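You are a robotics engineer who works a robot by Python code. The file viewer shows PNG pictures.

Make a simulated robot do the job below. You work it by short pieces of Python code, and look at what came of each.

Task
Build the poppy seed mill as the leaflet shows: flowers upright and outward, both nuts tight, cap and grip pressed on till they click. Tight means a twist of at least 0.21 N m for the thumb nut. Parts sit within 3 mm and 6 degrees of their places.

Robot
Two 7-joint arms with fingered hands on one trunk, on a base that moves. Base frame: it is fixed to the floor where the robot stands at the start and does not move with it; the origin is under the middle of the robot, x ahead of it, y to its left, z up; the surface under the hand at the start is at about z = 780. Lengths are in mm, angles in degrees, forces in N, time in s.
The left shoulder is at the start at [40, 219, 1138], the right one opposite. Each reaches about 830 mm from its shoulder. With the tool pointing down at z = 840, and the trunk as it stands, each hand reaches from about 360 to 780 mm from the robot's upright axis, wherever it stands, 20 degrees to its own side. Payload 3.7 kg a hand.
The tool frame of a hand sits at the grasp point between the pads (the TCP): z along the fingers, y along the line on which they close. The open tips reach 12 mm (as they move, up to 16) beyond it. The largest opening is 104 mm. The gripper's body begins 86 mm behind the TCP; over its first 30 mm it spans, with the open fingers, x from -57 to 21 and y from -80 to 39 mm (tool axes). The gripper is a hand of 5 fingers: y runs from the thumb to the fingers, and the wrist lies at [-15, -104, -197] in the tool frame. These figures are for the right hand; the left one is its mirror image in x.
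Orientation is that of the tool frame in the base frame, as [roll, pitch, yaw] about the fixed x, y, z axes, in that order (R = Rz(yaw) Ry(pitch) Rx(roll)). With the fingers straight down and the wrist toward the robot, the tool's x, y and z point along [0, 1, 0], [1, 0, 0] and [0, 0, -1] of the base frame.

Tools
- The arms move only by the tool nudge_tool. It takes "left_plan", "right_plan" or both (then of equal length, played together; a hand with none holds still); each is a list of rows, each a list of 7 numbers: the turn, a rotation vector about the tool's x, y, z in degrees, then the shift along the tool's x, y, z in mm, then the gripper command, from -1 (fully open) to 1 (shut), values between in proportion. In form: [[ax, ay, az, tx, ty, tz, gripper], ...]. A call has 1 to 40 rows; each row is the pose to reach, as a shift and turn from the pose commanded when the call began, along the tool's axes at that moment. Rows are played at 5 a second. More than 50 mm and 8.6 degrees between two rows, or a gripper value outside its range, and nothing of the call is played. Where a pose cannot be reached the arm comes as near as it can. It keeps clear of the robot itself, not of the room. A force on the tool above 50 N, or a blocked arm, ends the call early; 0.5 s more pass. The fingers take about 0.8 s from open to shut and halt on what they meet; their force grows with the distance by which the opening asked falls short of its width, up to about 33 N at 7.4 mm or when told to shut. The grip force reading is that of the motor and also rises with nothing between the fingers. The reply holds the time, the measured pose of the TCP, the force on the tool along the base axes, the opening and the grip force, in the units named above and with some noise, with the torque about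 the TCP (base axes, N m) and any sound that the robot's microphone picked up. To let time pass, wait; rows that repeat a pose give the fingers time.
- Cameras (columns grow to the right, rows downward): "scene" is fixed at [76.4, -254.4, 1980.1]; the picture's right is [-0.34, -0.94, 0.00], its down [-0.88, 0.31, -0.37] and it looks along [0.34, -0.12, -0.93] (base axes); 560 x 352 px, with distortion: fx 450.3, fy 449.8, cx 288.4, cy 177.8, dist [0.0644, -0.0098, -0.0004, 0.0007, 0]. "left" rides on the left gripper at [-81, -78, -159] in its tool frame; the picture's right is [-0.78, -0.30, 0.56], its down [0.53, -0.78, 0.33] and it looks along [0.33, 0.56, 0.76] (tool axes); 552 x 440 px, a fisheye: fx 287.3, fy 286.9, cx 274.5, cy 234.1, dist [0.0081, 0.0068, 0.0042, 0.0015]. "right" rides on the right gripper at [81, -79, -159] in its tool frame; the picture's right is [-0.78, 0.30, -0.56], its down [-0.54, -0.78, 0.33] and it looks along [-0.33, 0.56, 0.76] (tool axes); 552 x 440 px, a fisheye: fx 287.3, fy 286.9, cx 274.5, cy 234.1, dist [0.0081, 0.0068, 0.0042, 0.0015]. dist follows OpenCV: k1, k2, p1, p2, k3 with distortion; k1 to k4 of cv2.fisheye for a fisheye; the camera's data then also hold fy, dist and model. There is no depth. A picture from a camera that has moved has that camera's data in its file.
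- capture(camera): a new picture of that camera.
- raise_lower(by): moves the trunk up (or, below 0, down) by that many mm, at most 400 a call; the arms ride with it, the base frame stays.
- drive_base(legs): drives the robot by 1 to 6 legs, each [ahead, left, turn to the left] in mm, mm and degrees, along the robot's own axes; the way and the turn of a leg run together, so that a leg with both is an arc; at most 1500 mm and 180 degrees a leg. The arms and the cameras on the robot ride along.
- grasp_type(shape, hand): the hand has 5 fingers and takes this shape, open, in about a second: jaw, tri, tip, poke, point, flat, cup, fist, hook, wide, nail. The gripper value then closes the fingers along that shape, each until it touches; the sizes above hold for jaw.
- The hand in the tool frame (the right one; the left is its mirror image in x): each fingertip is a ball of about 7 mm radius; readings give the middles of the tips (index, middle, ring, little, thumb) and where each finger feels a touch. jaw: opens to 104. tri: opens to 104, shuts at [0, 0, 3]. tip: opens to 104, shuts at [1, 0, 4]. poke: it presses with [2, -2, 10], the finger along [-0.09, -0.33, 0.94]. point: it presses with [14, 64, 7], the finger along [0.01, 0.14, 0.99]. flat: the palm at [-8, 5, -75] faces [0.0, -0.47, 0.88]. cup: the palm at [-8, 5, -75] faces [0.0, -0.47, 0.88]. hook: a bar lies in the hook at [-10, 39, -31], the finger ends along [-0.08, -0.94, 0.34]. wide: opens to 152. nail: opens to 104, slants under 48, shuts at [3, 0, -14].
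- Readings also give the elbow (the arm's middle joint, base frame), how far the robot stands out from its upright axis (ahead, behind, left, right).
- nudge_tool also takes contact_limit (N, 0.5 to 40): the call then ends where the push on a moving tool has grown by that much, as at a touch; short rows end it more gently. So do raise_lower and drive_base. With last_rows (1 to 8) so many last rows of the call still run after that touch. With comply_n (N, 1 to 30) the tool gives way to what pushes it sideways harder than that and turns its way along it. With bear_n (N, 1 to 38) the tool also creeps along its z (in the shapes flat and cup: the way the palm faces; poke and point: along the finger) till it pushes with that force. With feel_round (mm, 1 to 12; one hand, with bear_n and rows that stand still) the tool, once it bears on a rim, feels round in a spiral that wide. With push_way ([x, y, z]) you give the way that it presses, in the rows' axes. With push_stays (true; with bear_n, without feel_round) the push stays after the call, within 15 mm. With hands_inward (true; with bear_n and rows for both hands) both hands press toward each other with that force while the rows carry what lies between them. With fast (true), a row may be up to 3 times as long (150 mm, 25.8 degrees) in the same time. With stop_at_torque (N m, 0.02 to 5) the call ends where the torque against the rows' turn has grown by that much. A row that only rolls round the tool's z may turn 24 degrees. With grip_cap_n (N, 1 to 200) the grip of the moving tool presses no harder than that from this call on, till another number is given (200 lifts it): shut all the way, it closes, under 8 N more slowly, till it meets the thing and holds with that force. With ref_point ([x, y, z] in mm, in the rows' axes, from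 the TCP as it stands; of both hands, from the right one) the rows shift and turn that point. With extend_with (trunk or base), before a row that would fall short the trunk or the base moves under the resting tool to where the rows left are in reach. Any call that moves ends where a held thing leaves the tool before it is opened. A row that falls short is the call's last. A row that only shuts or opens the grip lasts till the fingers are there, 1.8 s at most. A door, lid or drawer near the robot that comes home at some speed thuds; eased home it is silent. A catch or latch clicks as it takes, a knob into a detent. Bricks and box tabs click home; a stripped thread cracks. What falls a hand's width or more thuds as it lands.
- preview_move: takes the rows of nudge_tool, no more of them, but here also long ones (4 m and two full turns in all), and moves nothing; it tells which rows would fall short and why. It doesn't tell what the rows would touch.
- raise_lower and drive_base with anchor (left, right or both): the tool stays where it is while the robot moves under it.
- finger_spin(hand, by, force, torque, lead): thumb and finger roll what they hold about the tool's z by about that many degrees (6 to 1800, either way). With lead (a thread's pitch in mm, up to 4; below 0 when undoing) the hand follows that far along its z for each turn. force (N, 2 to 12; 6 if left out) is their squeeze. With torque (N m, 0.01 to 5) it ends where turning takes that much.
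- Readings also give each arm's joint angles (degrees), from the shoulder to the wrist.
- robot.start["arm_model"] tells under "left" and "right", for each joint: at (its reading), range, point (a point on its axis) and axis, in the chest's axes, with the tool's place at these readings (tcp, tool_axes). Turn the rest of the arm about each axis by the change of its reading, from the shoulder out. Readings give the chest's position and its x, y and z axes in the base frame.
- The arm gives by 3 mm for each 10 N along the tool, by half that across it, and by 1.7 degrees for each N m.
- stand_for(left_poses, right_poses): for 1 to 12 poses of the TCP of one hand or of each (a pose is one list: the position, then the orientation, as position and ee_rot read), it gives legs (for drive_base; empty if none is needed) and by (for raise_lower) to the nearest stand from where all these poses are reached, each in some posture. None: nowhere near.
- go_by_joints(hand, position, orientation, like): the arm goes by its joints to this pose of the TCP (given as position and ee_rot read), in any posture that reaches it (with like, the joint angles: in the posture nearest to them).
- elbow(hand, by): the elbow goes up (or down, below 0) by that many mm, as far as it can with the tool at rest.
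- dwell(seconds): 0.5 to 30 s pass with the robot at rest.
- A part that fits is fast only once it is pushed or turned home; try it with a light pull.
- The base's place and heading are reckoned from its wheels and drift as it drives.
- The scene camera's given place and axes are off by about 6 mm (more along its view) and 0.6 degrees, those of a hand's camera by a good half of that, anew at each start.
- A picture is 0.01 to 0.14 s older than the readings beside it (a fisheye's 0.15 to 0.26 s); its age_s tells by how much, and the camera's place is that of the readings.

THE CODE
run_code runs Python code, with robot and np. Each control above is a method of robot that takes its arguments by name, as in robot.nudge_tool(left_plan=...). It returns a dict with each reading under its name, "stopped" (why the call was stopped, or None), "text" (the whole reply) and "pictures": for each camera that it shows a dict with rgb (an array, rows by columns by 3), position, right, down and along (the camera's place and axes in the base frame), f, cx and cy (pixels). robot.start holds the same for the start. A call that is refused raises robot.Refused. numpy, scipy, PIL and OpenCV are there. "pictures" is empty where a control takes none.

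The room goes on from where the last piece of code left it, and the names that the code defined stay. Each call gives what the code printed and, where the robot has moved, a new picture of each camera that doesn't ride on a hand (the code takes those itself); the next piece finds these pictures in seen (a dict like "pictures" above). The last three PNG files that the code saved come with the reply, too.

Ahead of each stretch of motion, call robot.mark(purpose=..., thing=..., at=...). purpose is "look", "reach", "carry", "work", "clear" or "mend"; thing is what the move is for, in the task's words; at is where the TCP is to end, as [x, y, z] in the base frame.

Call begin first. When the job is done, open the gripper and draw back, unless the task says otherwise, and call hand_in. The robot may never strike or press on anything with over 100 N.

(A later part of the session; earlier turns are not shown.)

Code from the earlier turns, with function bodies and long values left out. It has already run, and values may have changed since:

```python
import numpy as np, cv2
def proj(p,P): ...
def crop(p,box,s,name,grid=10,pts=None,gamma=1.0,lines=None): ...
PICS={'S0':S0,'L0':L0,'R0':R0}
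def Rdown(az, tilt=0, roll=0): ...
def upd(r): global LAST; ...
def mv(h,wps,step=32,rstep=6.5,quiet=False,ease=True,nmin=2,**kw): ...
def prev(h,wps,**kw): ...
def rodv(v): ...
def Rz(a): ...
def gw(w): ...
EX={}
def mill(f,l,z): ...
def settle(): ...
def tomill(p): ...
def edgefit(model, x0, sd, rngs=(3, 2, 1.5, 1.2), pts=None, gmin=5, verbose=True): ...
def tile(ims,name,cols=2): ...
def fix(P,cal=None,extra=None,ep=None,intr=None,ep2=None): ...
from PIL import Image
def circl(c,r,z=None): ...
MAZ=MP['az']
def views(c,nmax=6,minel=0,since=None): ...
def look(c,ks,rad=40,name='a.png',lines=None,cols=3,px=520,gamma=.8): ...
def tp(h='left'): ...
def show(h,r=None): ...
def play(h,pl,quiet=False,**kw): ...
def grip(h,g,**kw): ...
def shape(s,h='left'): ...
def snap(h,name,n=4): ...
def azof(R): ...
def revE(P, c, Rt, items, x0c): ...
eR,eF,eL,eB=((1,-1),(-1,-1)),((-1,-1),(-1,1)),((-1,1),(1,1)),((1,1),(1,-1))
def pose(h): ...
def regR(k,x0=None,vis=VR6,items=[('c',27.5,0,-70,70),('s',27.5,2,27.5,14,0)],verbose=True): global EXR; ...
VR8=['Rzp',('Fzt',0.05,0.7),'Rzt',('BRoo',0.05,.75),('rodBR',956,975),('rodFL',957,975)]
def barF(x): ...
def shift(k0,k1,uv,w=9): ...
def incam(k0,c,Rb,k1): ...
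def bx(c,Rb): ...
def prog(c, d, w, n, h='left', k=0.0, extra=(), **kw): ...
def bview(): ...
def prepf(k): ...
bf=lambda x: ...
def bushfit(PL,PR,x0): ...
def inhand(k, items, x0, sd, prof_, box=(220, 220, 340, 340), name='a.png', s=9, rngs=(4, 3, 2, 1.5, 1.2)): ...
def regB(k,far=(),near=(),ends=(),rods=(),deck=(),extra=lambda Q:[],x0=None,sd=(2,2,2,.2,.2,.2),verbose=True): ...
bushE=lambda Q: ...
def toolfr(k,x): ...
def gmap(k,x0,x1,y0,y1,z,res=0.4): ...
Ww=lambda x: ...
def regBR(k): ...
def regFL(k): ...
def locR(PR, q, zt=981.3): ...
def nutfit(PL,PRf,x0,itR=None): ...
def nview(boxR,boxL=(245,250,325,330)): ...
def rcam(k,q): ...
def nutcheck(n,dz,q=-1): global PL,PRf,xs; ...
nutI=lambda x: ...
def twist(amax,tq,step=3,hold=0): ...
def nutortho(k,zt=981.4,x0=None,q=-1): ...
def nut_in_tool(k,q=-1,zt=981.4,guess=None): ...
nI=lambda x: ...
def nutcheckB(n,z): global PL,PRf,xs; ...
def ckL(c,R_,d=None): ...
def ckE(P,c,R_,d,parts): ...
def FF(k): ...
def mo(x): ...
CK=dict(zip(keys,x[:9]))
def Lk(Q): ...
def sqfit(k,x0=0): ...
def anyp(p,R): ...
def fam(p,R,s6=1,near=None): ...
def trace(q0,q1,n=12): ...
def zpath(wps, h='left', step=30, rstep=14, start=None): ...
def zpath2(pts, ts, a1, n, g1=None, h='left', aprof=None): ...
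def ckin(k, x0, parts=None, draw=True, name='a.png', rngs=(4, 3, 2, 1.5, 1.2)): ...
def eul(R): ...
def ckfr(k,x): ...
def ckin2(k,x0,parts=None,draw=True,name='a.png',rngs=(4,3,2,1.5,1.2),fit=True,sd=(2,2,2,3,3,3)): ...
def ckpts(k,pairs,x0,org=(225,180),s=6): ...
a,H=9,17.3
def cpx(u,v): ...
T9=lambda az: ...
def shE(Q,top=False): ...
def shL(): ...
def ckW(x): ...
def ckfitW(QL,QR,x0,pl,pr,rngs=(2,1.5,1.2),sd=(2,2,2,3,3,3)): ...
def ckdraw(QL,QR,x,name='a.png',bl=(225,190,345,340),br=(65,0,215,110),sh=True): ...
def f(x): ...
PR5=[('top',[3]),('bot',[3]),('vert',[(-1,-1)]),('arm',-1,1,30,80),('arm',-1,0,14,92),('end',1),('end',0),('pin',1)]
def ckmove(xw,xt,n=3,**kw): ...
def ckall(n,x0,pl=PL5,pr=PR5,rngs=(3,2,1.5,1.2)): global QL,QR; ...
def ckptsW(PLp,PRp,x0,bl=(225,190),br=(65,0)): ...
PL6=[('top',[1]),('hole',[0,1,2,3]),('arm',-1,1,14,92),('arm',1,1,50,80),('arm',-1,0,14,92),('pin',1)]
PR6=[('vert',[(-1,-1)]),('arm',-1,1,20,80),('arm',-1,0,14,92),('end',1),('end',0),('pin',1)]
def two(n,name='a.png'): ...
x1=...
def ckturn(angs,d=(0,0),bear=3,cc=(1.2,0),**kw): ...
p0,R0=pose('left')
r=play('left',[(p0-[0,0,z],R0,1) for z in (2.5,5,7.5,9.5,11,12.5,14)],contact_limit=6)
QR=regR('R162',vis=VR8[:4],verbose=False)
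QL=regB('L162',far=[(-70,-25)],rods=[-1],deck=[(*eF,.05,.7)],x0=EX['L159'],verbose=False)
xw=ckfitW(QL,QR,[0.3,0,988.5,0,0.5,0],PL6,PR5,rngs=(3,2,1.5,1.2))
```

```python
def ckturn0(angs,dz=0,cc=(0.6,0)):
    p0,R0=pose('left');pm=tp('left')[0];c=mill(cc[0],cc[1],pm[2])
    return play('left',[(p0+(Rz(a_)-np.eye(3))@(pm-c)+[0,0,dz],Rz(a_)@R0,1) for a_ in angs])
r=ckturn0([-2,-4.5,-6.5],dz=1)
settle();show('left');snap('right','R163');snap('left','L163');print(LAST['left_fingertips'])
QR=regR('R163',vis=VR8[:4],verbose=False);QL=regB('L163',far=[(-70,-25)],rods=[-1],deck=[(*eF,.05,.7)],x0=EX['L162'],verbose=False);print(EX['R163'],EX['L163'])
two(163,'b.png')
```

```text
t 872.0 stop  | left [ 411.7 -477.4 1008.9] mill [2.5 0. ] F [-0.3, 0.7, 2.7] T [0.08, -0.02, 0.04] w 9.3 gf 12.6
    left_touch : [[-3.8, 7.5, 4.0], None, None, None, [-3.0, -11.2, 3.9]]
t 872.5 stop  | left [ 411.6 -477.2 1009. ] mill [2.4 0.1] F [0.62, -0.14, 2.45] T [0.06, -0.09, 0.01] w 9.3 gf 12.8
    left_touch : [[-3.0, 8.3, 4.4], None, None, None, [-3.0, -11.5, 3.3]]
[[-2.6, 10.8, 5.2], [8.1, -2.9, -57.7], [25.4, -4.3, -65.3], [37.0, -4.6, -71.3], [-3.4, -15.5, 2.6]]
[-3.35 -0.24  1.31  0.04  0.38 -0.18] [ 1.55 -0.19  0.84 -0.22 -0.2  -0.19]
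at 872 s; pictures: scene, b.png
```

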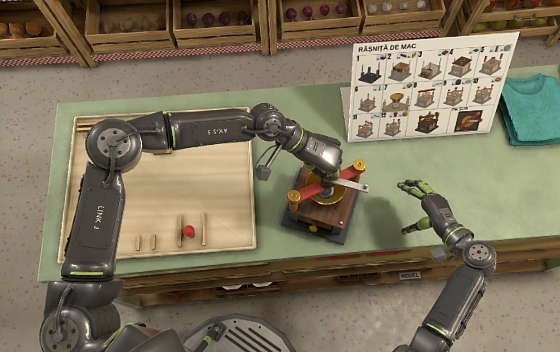

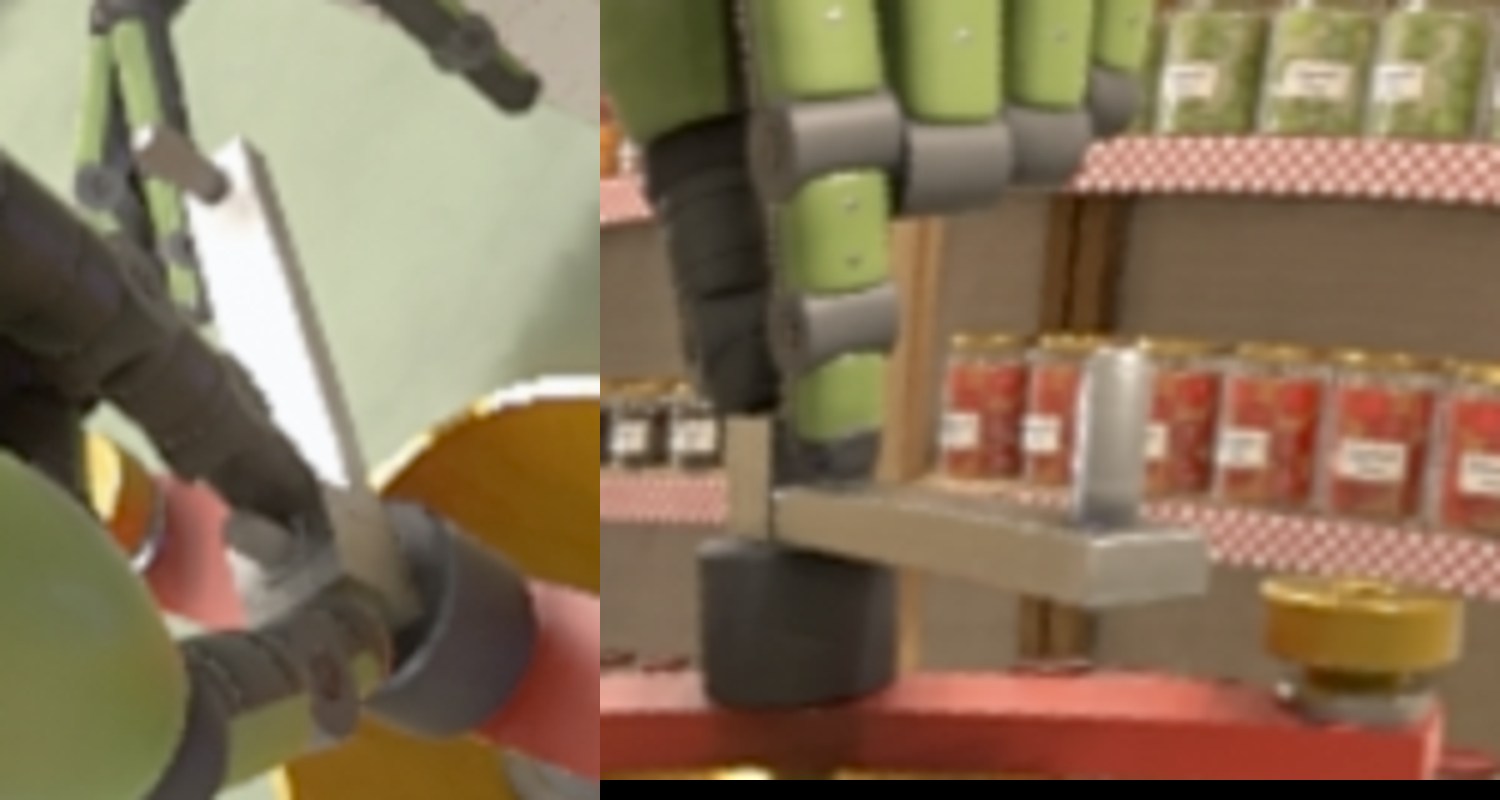

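```python
xw=ckfitW(QL,QR,[0.8,0.5,988.5,1,0,-5],PL6,PR5,rngs=(3,2,1.5,1.2));ckdraw(QL,QR,xw,bl=(225,175,345,335),br=(65,0,215,130))
GP=np.array([450.5,-110.7,786.])
for az in (60,100,140,170,200,230,257):
    print(az,anyp(GP+[0,0,20],Rdown(az)))
PIN=mill(0,-89.5,0)
for az in (180,200,230,257):
    print('pin',az,anyp(PIN+[0,0,1040],Rdown(az)))
```

```text
x [  1.05   2.6  988.71   3.29  -0.48  -4.18] sd [0.19 0.28 0.26 0.63 0.19 0.16]
  edge res ['-0.4/0.4/6', '-0.2/0.8/4', '0.5/0.2/4', '-', '-0.1/0.7/4', '-0.5/0.3/12', '-0.1/0.4/11', '-0.0/0.2/12', '0.5/0.9/7', '0.7/0.5/8', '-0.4/0.1/6', '0.6/0.2/6', '-0.3/0.2/5', '-0.4/0.5/12', '0.5/0.4/12', '0.0/1.0/5', '0.0/0.1/5', '-0.6/0.3/8', '0.3/0.4/8']
60 [(19, [91, 43, -128, 120, -101, 94, 12]), (5, [101, 36, -140, 120, 84, -84, -167])]
100 [(24, [88, 48, -121, 108, -81, 91, 30]), (22, [88, 48, -121, 108, 99, -91, -150])]
140 [(30, [82, 57, -111, 101, -69, 85, 51]), (30, [82, 57, -111, 101, 111, -85, -129])]
170 [(7, [102, -14, 140, 102, 63, 74, -26]), (39, [74, 66, -101, 102, -65, 76, 69]), (7, [102, -14, 140, 102, -117, -74, 154]), (39, [74, 66, -101, 102, 115, -76, -111])]
200 [(12, [99, -11, 135, 107, 81, 82, -16]), (37, [36, 74, -59, 107, -71, 68, 92]), (8, [97, -14, 132, 107, -96, -85, 164]), (37, [36, 74, -59, 107, 109, -68, -88])]
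230 [(28, [-10, 45, 8, 116, -100, 86, 119]), (28, [7, 80, -34, 116, -78, 48, 118]), (28, [-10, 45, 8, 116, 80, -86, -61]), (28, [7, 80, -34, 116, 102, -48, -62])]
257 [(19, [-17, 29, 19, 125, -118, 87, 137]), (18, [-48, 118, -6, 125, 124, 6, -50]), (19, [-17, 29, 19, 125, 62, -87, -43]), (19, [-27, 83, -7, 125, 77, -31, -20])]
pin 180 None
pin 200 None
pin 230 [(5, [74, -18, 0, 45, -153, 99, 128]), (28, [96, 5, -89, 45, -64, 67, 139]), (5, [74, -18, 0, 45, 27, -99, -52]), (28, [96, 5, -89, 45, 116, -67, -41])]
pin 257 [(10, [121, 0, -137, 64, -27, 34, 162]), (34, [97, 11, -89, 64, 93, -58, 3])]
at 872 s; pictures: a.png
```

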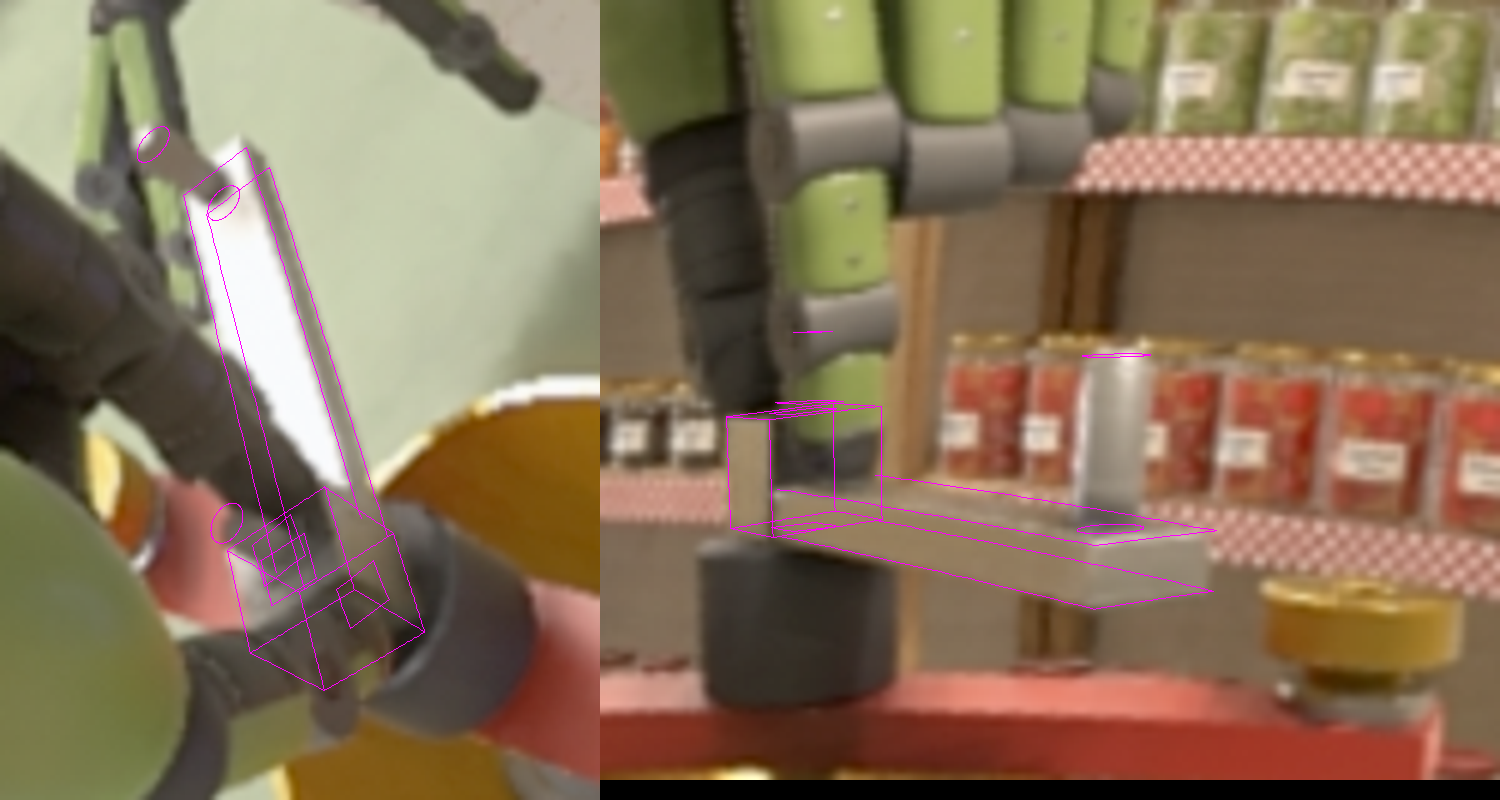

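```python
v=views(GP+[0,0,22],12);print([(d,k) for d,k,_ in v])
look(GP+[0,0,22],[k for d,k,_ in v[:5]]+['L151'],rad=45,name='a.png',px=440)
CP=np.array([831.6,94.7,786.])
look(CP+[0,0,8],['L28','L47','L106','L108'],rad=30,name='b.png',cols=4,px=380)
print([k for k in PICS][:30])
```

```text
[(138, 'L102'), (140, 'L101'), (162, 'L100'), (170, 'L103'), (217, 'L99'), (245, 'L96'), (282, 'L115'), (282, 'L116'), (283, 'L147'), (283, 'L148'), (288, 'L151'), (294, 'L114')]
['S0', 'L0', 'R0', 'R1', 'R2', 'S1', 'L3', 'R3', 'S3', 'L4', 'R4', 'L5', 'L6', 'L7', 'L8', 'L9', 'R9', 'L10', 'R10', 'L11', 'R11', 'L12', 'R12', 'La', 'Ra', 'L13', 'R13', 'L14', 'R14', 'L15']
at 872 s; pictures: a.png, b.png
```

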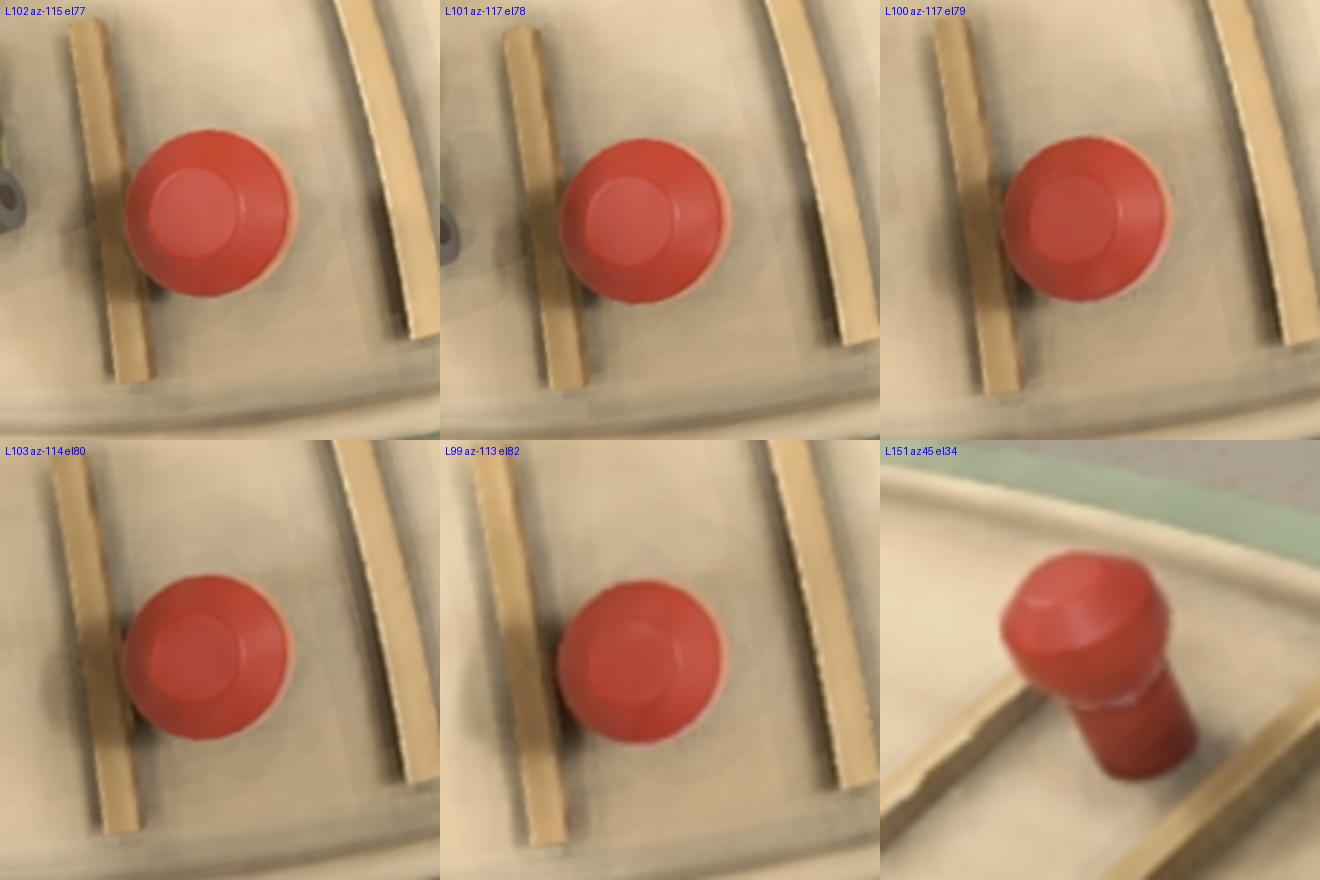

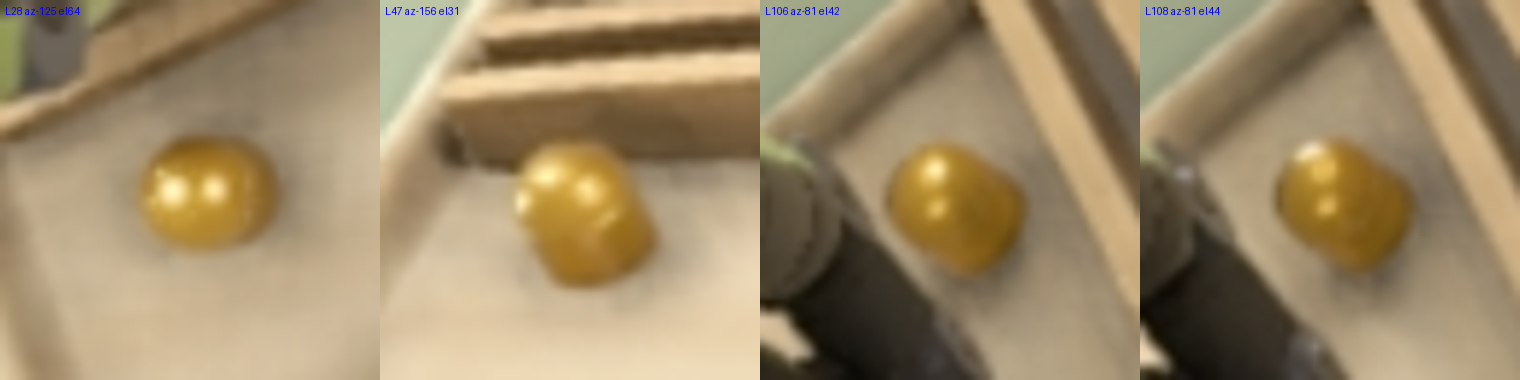

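```python
p0,R0=pose('left')
robot.mark(purpose='clear',thing='crank',at=[float(p0[0]),float(p0[1]),1045.])
WG=[(p0+[2,8,48],Rdown(228,6),gw(50)),([430,-370,1050],Rdown(216,0),gw(60)),([448,-215,960],Rdown(193),gw(70)),(GP+[0,0,70],Rdown(174),gw(80))]
prev('left',WG)
play('left',[(p0+[0,0,1.5],R0,gw(20)),(p0+[0,0,3],R0,gw(32)),(p0+[0,0,12],R0,gw(40)),(p0+[0,0,28],R0,gw(44))])
robot.mark(purpose='reach',thing='grip',at=[float(v) for v in GP+[0,0,70]])
mv('left',WG)
shape('tri');settle();snap('left','L164');snap('right','R164');show('left');print(LAST['left_joint angles'])
Image.fromarray(PICS['L164']['rgb']).resize((1104,880)).save('a.png')
QR=regR('R164',vis=VR8[:4],verbose=False);crop(QR,(40,20,215,140),7,'b.png',grid=0,gamma=.8,lines=ckL(*ckW([0.5,0,988.6,0,0,-5.5]))+shL()[1:3])
```

```text
18 every row is in reach
left fingertips at the last pose, as now bent (base frame): [[440.0, -108.0, 849.0], [452.0, -119.0, 912.0], [452.0, -136.0, 919.0], [452.0, -148.0, 925.0], [467.0, -110.0, 851.0]]
t 873.7 stop  | left [ 411.2 -475.9 1034.9] mill [1.2 1. ] F [0.3, 0.2, 0.4] T [0.05, 0.03, 0.01] w 41.2 gf 0.0
t 878.4 stop  | left [ 451.2 -109.6  854.3] mill [-191.2  315.2] F [-0.5, 0.7, 0.7] T [-0.04, -0.03, 0.01] w 80.0 gf 0.0
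t 879.8 stop  | left [ 451.2 -109.6  854.2] mill [-191.1  315.2] F [0.16, -0.25, 0.14] T [-0.01, -0.01, 0.02] w 103.7 gf 0.1
[98.4, 67.1, -124.1, 106.5, -55.1, 71.6, 70.1]
at 880 s; pictures: scene, a.png, b.png
```

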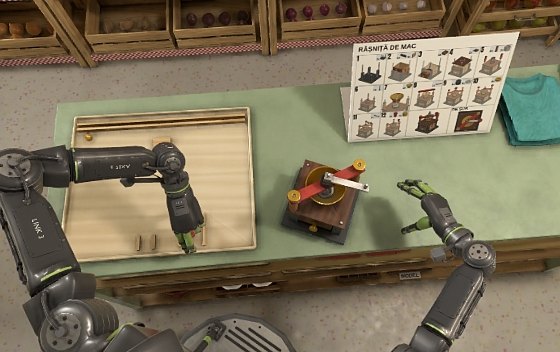

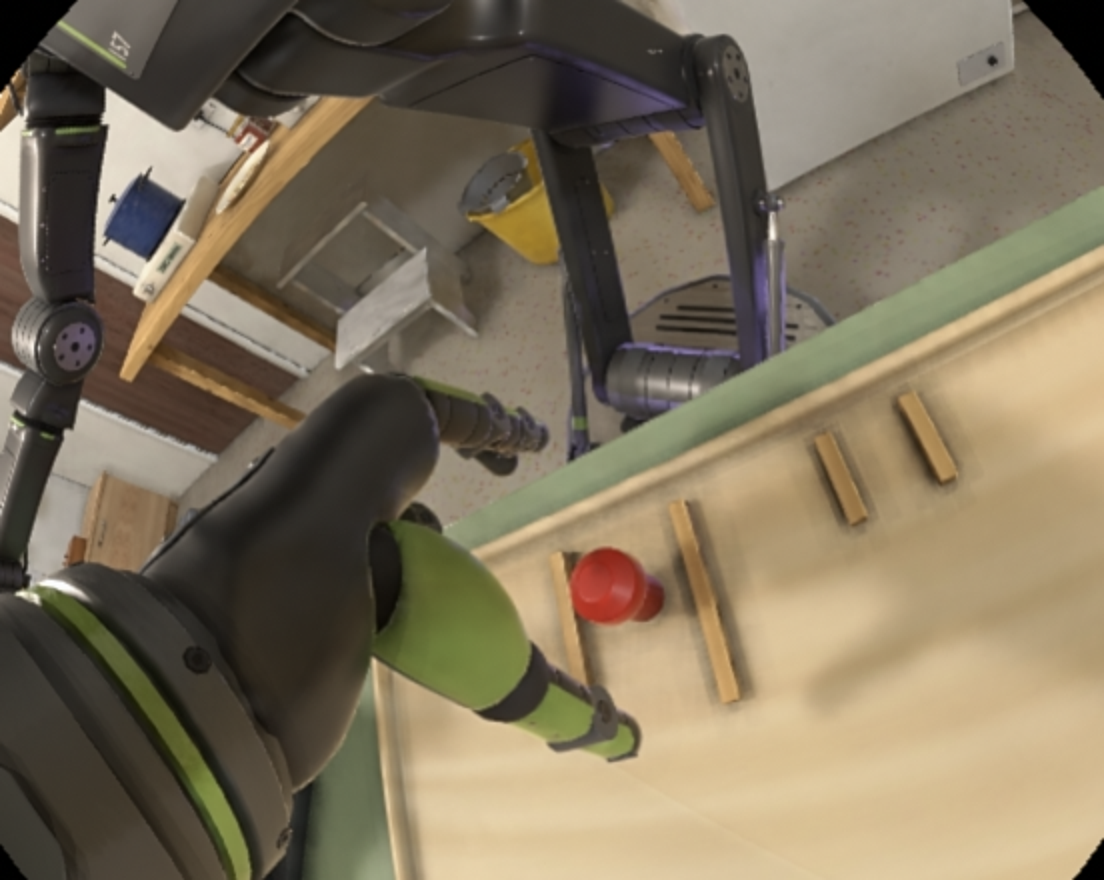

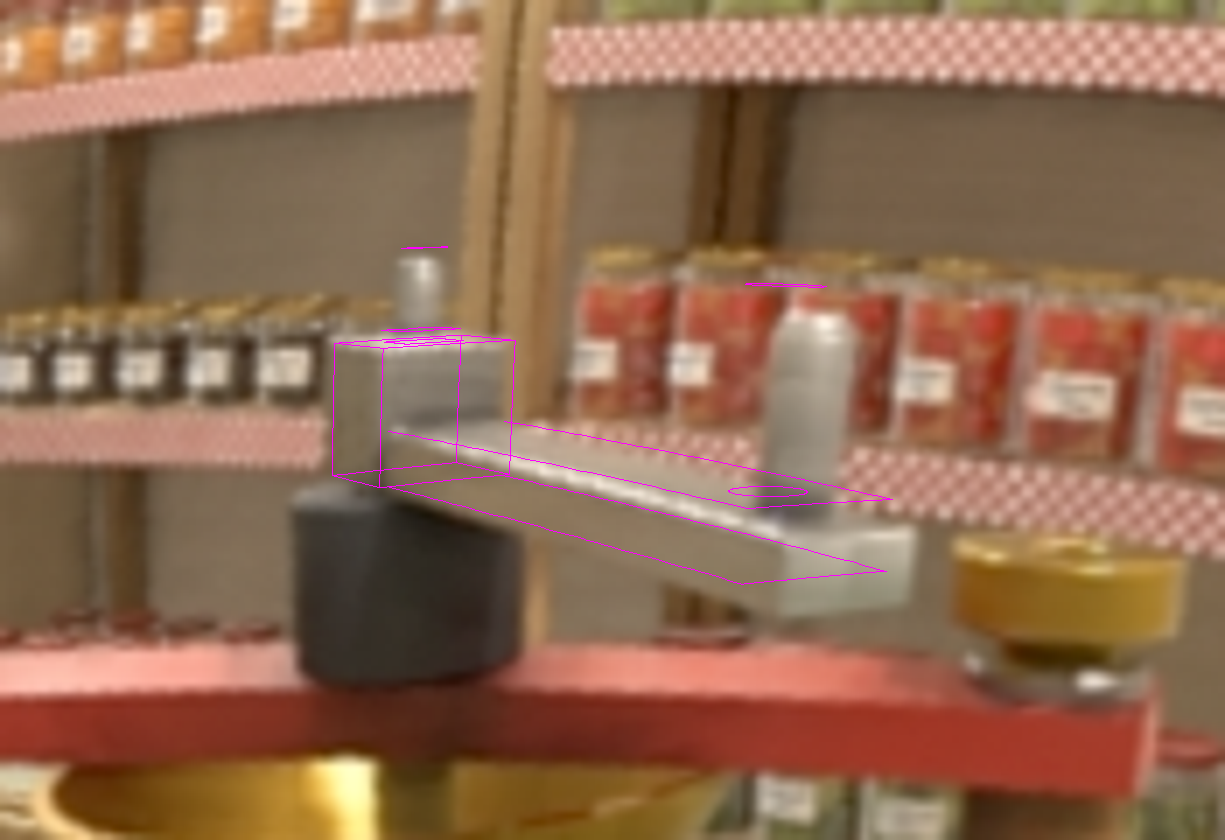

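```python
A=FF('L164');Bq=FF('L151');Cq=FF('L101')
def gpE(P,c,R_,q,kind):
    r0,z1,r2,z2,r3,z3=q
    it={'top':[('c',r2,z2,70,290,20),('c',r0,0,-70,70,10),('c',r3,z3,0,345,16)],
        'side':[('c',r0,0,-70,70,10),('s',r0,2,r0,z1-4,0),('s',r0+.8,z1+2,r2-.5,z2-1.5,0),('c',r3,z3,130,230,8),('s',r2-1,z2+1.2,r3+1,z3-1.2,0)],
        'above':[('c',r2,z2,0,345,20),('c',r3,z3,0,345,16)]}[kind]
    return revE(P,c,R_,it,0)
def gpL(c,R_,q):
    r0,z1,r2,z2,r3,z3=q;return [c+np.array(circl([0,0,z],r))@R_.T for r,z in((r0,0),(r0,z1),(r2,z2),(r3,z3))]
q0=[10.2,22,15,35,8,43]
y=edgefit(lambda y:gpE(A,np.r_[y[:2],786.5],np.eye(3),y[6:],'top')+gpE(Bq,np.r_[y[2:4],786.5],np.eye(3),y[6:],'side')+gpE(Cq,np.r_[y[4:6],786.5],np.eye(3),y[6:],'above'),[*GP[:2]]*3+q0,[3]*6+[1,3,1,3,1,3],rngs=(4,3,2,1.5,1.2))
GQ=y[6:]
def cr(P,c,Ls,rad=35,px=480):
    uv=proj(P,c)[0];r=int(P['f']*rad/np.linalg.norm(P['position']-c));return crop(P,(uv[0]-r,uv[1]-r,uv[0]+r,uv[1]+r),int(np.ceil(px/2/r)),None,grid=0,gamma=.75,lines=Ls).resize((px,px))
tile([cr(P_,GP+[0,0,22],gpL(np.r_[y[2*i:2*i+2],786.5],np.eye(3),GQ)) for i,P_ in enumerate((A,Bq,Cq))],'a.png',3)
```

```text
x [ 450.57 -108.44  450.82 -109.59  450.74 -109.69   10.65   19.61   14.93   36.07    7.53   43.18] sd [0.21 0.19 0.33 0.33 0.07 0.1  0.18 1.66 0.08 0.45 0.07 0.35]
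  edge res ['0.1/0.4/20', '0.1/0.2/10', '0.3/0.6/14', '-0.0/0.1/10', '0.1/0.1/8', '-0.1/0.1/8', '-0.6/0.7/6', '0.6/0.8/6', '-0.1/0.1/8', '-0.3/0.1/8', '-0.0/0.1/8', '-0.1/0.3/20', '0.1/0.5/16']
at 880 s; pictures: a.png
```

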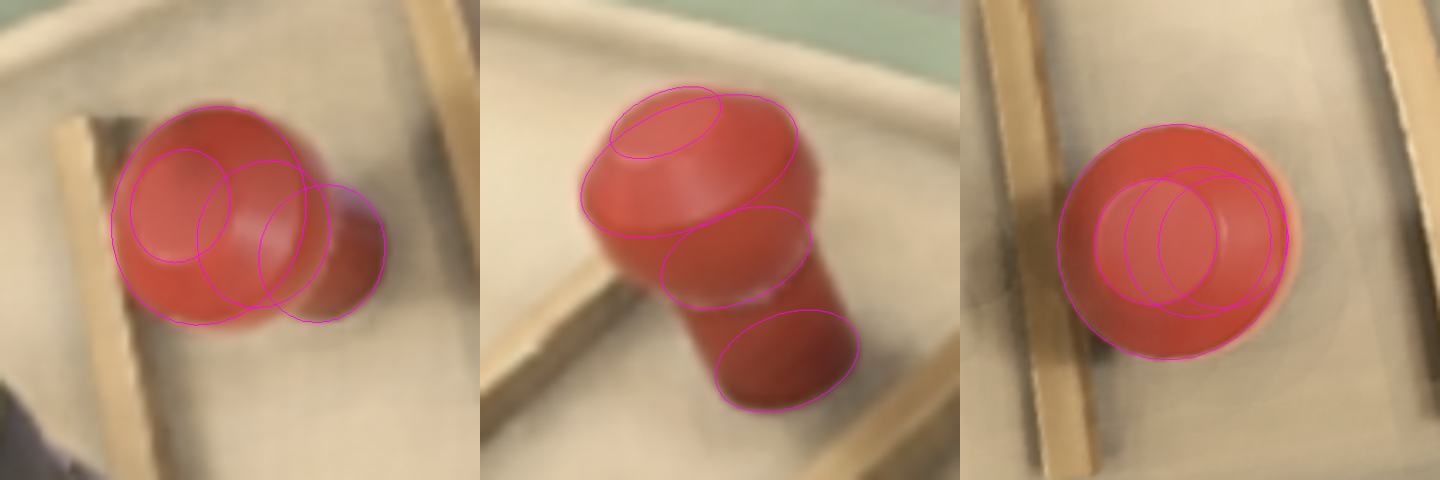

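```python
p0,R0=pose('left');pm=tp('left')[0];tg=np.array([451.6,-108.3,822.0]);d=tg-pm
robot.mark(purpose='reach',thing='grip',at=[float(v) for v in tg])
play('left',[(p0+d*[s,s,t],R0,gw(w_)) for s,t,w_ in ((.5,.12,85),(1,.35,66),(1,.62,52),(1,.85,45),(1,1,42))])
settle();snap('left','L165');show('left');print(LAST['left_fingertips'])
A=FF('L165');pt,Rt=PICS['L165']['tool']
def gpE2(P,c,R_,it): return revE(P,c,R_,it,0)
IT=[('c',15,36,90,270,14),('c',10.6,0,-70,70,10),('c',7.5,43.2,0,345,16)]
y=edgefit(lambda y:gpE2(A,y,np.eye(3),IT),[450.6,-108.4,786.5],[3,3,1],rngs=(4,3,2,1.5,1.2));print('tool',Rt.T@(y+[0,0,32]-pt))
cr(A,y+[0,0,22],gpL(y,np.eye(3),GQ),rad=45,px=700).save('a.png')
```

```text
t 881.3 stop  | left [ 452.4 -110.6  821.7] mill [-189.6  315.2] F [0.9, -0.6, 0.8] T [0.01, 0.01, 0.01] w 45.3 gf 2.7
t 881.8 stop  | left [ 452.3 -110.8  821.9] mill [-189.5  315. ] F [-0.05, 0.29, 0.15] T [-0.01, 0.01, 0.0] w 41.2 gf 0.0
[[-9.0, 26.9, 3.8], [9.4, 28.1, 4.3], [25.4, -7.9, -55.2], [37.2, -8.1, -62.7], [0.8, -28.5, 3.8]]
x [ 451.87 -110.6   787.25] sd [0.36 0.3  0.62]
  edge res ['-0.0/0.5/13', '0.1/0.2/10', '0.7/0.5/13']
tool [-0.17  0.42  2.64]
at 882 s; pictures: scene, a.png
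```

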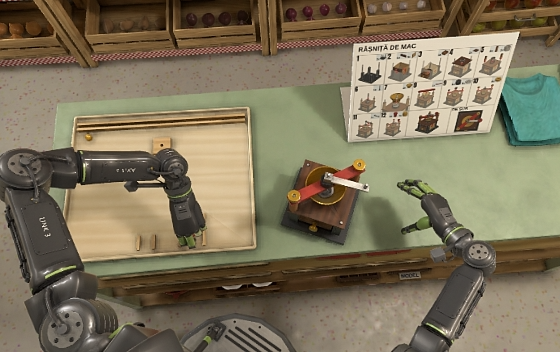

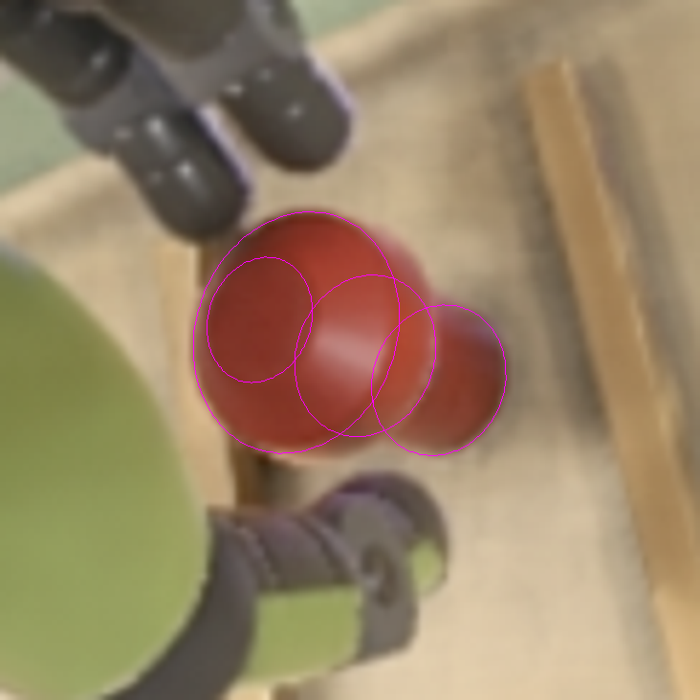

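```python
grip('left',1,grip_cap_n=10)
p0,R0=pose('left')
robot.mark(purpose='carry',thing='grip',at=[float(v) for v in mill(3,-89.5,1060)])
play('left',[(p0+[0,0,z],R0,1) for z in (4,12,24)])
settle();snap('left','L166');show('left');print(LAST['left_fingertips'])
def gpT(k,x):
    pt,Rt=PICS[k]['tool'];R_=Rt@rodv([x[3],x[4],0])@np.diag([1,-1,-1.]);return pt+Rt@np.array(x[:3])-R_@[0,0,32],R_
def gpin(k,x0=(0,1,2.6,0,0),name='a.png'):
    A=fix(prepf(k));it=[('c',15,36,120,250,12),('c',10.6,0,-70,70,10),('c',7.5,43.2,0,345,16),('s',10.6,2,10.6,12,0)]
    x=edgefit(lambda x:gpE2(A,*gpT(k,x),it),x0,[2,2,.7,4,4],rngs=(3,2,1.5,1.2));c,R_=gpT(k,x);cr(A,c+[0,0,22],gpL(c,R_,GQ),rad=45,px=700).save(name);return x
xg=gpin('L166')
WQ=[([445,-150,900],Rdown(180),1),([420,-290,1040],Rdown(205),1),([385,-450,1085],Rdown(228),1),(mill(3,-89.5,1062),Rdown(240),1)]
prev('left',WQ)
```

```text
t 883.3 stop  | left [ 452.4 -110.7  821.8] mill [-189.5  315.1] F [-0.12, -0.22, 0.11] T [-0.01, 0.03, -0.02] w 26.6 gf 10.0
    left_touch : [[-7.1, 16.0, 4.3], [5.7, 15.2, 4.0], None, None, [0.3, -14.8, 2.2]]
t 884.4 stop  | left [ 450.8 -108.7  845.6] mill [-192.   315.7] F [0.8, -0.4, 0.1] T [0.0, 0.02, 0.0] w 25.1 gf 10.0
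    left_touch : [[-7.3, 15.7, 3.7], [7.6, 14.7, 4.0], None, None, [-0.8, -14.9, 4.1]]
t 884.9 stop  | left [ 451.5 -109.2  844. ] mill [-191.1  315.7] F [-0.03, 0.02, -0.13] T [0.02, -0.02, 0.06] w 25.1 gf 9.9
    left_touch : [[-7.2, 14.9, 3.7], [7.5, 14.3, 3.9], None, None, [0.5, -15.2, 3.6]]
[[-8.1, 19.7, 4.6], [8.7, 18.8, 4.3], [25.4, -4.9, -66.0], [37.2, -5.3, -70.4], [0.3, -19.8, 2.9]]
x [-0.64  0.33  2.2  -0.1   0.69] sd [0.37 0.37 0.6  0.55 0.53]
  edge res ['0.2/0.5/12', '0.1/0.2/10', '0.5/0.5/15', '0.2/0.8/7', '0.1/0.3/8']
21 every row is in reach
left fingertips at the last pose, as now bent (base frame): [[340.0, -563.0, 1057.0], [355.0, -570.0, 1057.0], [381.0, -558.0, 1126.0], [392.0, -563.0, 1132.0], [367.0, -532.0, 1058.0]]
at 885 s; pictures: scene, a.png
```

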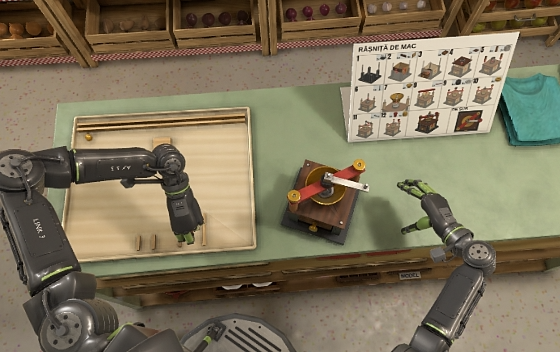

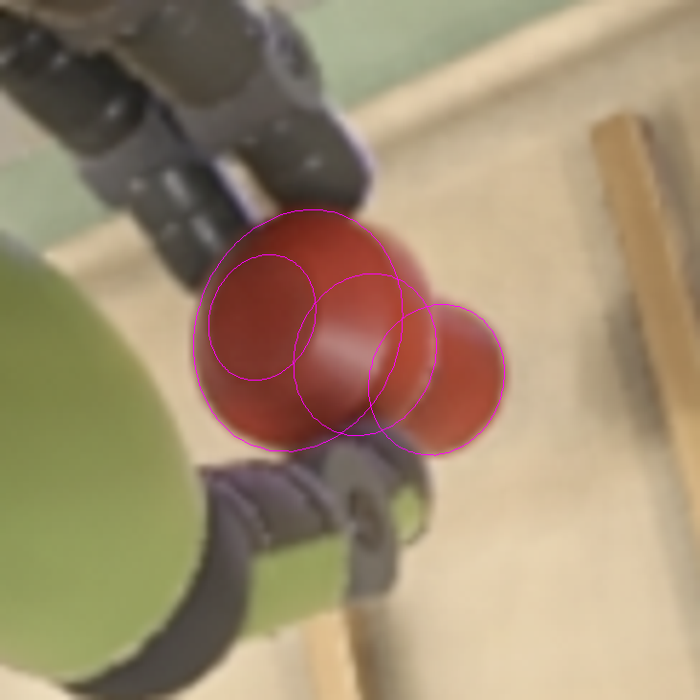

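```python
WQ[-1]=(mill(3,-89.5,1058),Rdown(240),1)
mv('left',WQ)
settle();snap('left','L167');snap('right','R167');show('left');print(LAST['left_fingertips'],LAST['left_joint angles'])
Image.fromarray(PICS['L167']['rgb']).resize((1104,880)).save('a.png')
QR=regR('R167',vis=VR8[:4]);crop(QR,(60,0,240,140),6,'b.png',grid=0,gamma=.8)
```

```text
t 890.1 stop  | left [ 356.8 -547.6 1056.6] mill [  2.1 -89. ] F [-0.1, 0.5, -1.3] T [0.0, 0.02, -0.03] w 24.6 gf 9.9
    left_touch : [[-6.7, 14.7, 3.8], [6.9, 15.6, 4.7], None, None, [0.4, -15.1, 3.6]]
t 890.6 stop  | left [ 356.8 -547.6 1056.7] mill [  2.1 -89. ] F [0.26, -0.12, -0.25] T [0.02, 0.0, -0.02] w 24.6 gf 10.9
    left_touch : [[-7.2, 15.6, 4.8], [7.7, 15.7, 3.6], None, None, [0.1, -14.9, 3.9]]
[[-7.9, 18.6, 3.3], [8.7, 18.8, 4.3], [24.7, -4.2, -65.2], [37.2, -5.3, -70.4], [1.0, -20.2, 2.5]] [109.5, 5.1, -114.5, 51.8, -41.3, 53.2, 146.1]
x [-4.11  0.49  0.97 -0.02  0.34 -0.19] sd [0.55 0.47 0.42 0.09 0.1  0.09]
  edge res ['0.4/0.2/12', '0.4/0.7/12', '-0.1/0.1/12', '-0.4/0.3/12', '-0.0/0.3/14', '-0.2/0.6/14', '-0.5/0.3/12', '0.1/0.8/8', '0.0/0.1/8']
at 891 s; pictures: scene, a.png, b.png
```

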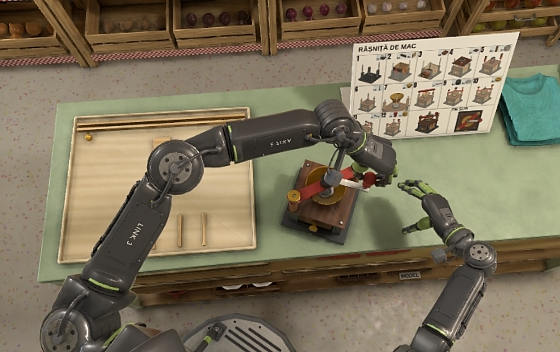

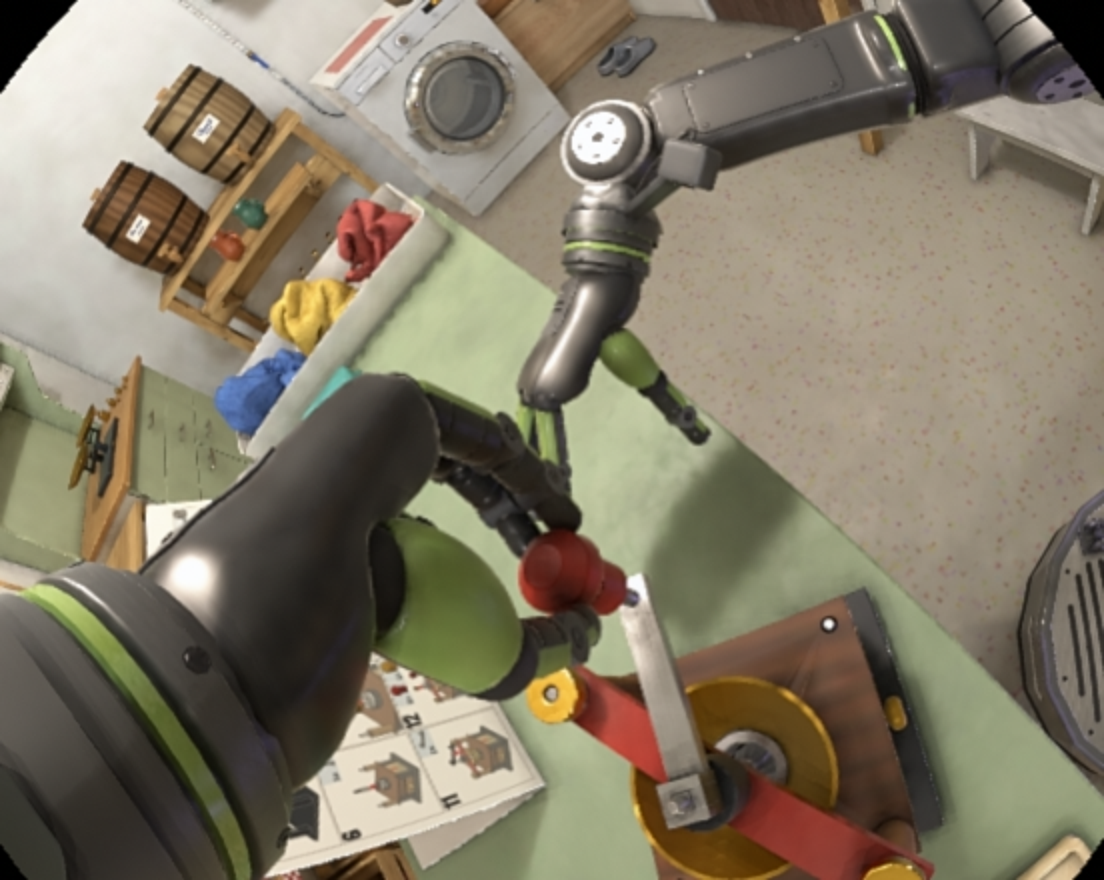

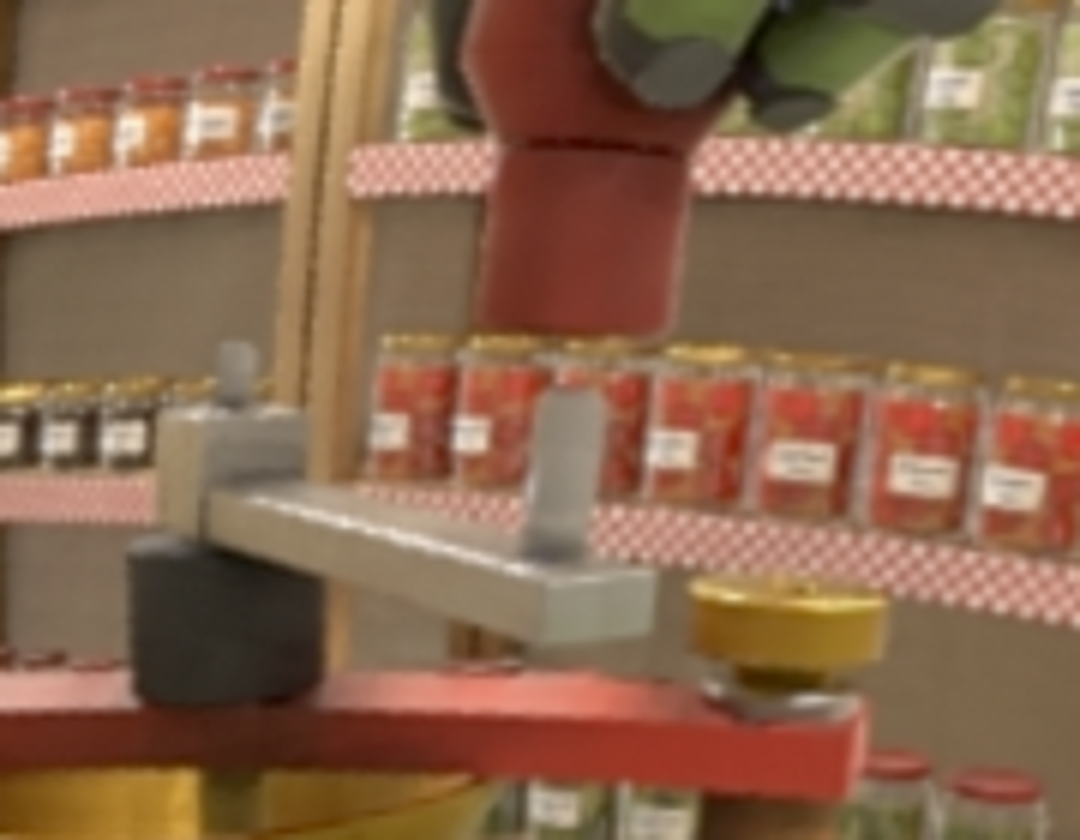

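```python
QL=regB('L167',far=[(-60,-25)],rods=[1],deck=[(*eF,.05,.7),(*eR,.05,.4)],x0=EX['L157'],sd=(3,3,2,.2,.2,.2))
PL8=[('top',[0,1,2,3]),('arm',-1,1,14,92),('arm',1,1,20,78),('end',1),('pinbase',)]
PR8=[('top',[3]),('vert',[(-1,-1)]),('arm',-1,0,14,92),('end',1),('end',0),('pin',1)]
def gpW(x): return mill(*x[:3]),Rz(MAZ)@rodv([x[3],x[4],0])
ITL=[('c',15,36,120,250,12),('c',10.6,0,-70,70,10),('c',7.5,43.2,0,345,16)]
ITR=[('s',10.6,2,10.6,17,0),('c',10.6,0,-50,50,8)]
def both(x0,pl=PL8,pr=PR8,itl=ITL,itr=ITR,rngs=(4,3,2,1.5,1.2)):
    x=edgefit(lambda x:ckE(QL,*ckW(x[:6]),CK,pl)+ckE(QR,*ckW(x[:6]),CK,pr)+revE(QL,*gpW(x[6:]),itl,0)+revE(QR,*gpW(x[6:]),itr,0),x0,[1,1,.7,1,2,3,3,3,3,2,2],rngs=rngs)
    c,R_=ckW(x[:6]);print('pin top',tomill(c+R_@[CK['Lp'],0,CK['hp']]),(c+R_@[CK['Lp'],0,CK['hp']])[2],'grip bottom',x[6:])
    Ls=ckL(c,R_)+gpL(*gpW(x[6:]),GQ)
    A=crop(QL,(250,255,380,425),5,None,grid=0,gamma=.7,lines=Ls);B=crop(QR,(75,0,215,130),6,None,grid=0,gamma=.8,lines=Ls)
    im=Image.new('RGB',(A.width+B.width,max(A.height,B.height)));im.paste(A,(0,0));im.paste(B,(A.width,0));im.save('a.png');return x
xb=both([0.3,0,988.3,0,1.7,-3.3,3,-89.5,1021,0,0])
```

```text
x [-0.43 -0.5   2.17 -0.09 -0.18  0.08] sd [0.94 0.94 0.73 0.15 0.17 0.16]
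  edge res ['0.1/0.1/9', '-0.4/0.6/10', '-0.0/0.2/14', '0.0/0.2/10']
x [   1.17   -0.51  987.71    1.37    1.5    -3.33    2.86  -89.73 1023.52    1.14   -1.01] sd [0.2  0.16 0.28 0.57 0.21 0.16 0.17 0.22 0.32 0.43 0.4 ]
  edge res ['0.3/0.0/6', '0.2/0.1/6', '0.2/0.2/6', '0.1/0.1/6', '-0.7/0.4/12', '0.0/0.2/12', '0.8/0.2/3', '-1.0/0.2/6', '-0.0/0.2/6', '-1.4/0.3/3', '0.2/0.3/12', '-0.3/0.7/5', '0.3/0.1/5', '-0.7/0.6/7', '-0.4/0.4/8', '-0.3/0.5/12', '-0.1/0.2/10', '0.1/0.4/16', '0.2/0.7/8', '-0.2/0.7/8', '-']
pin top [   3.97  -90.61 1012.25] 1012.2501031934257 grip bottom [   2.86  -89.73 1023.52    1.14   -1.01]
at 891 s; pictures: a.png
```

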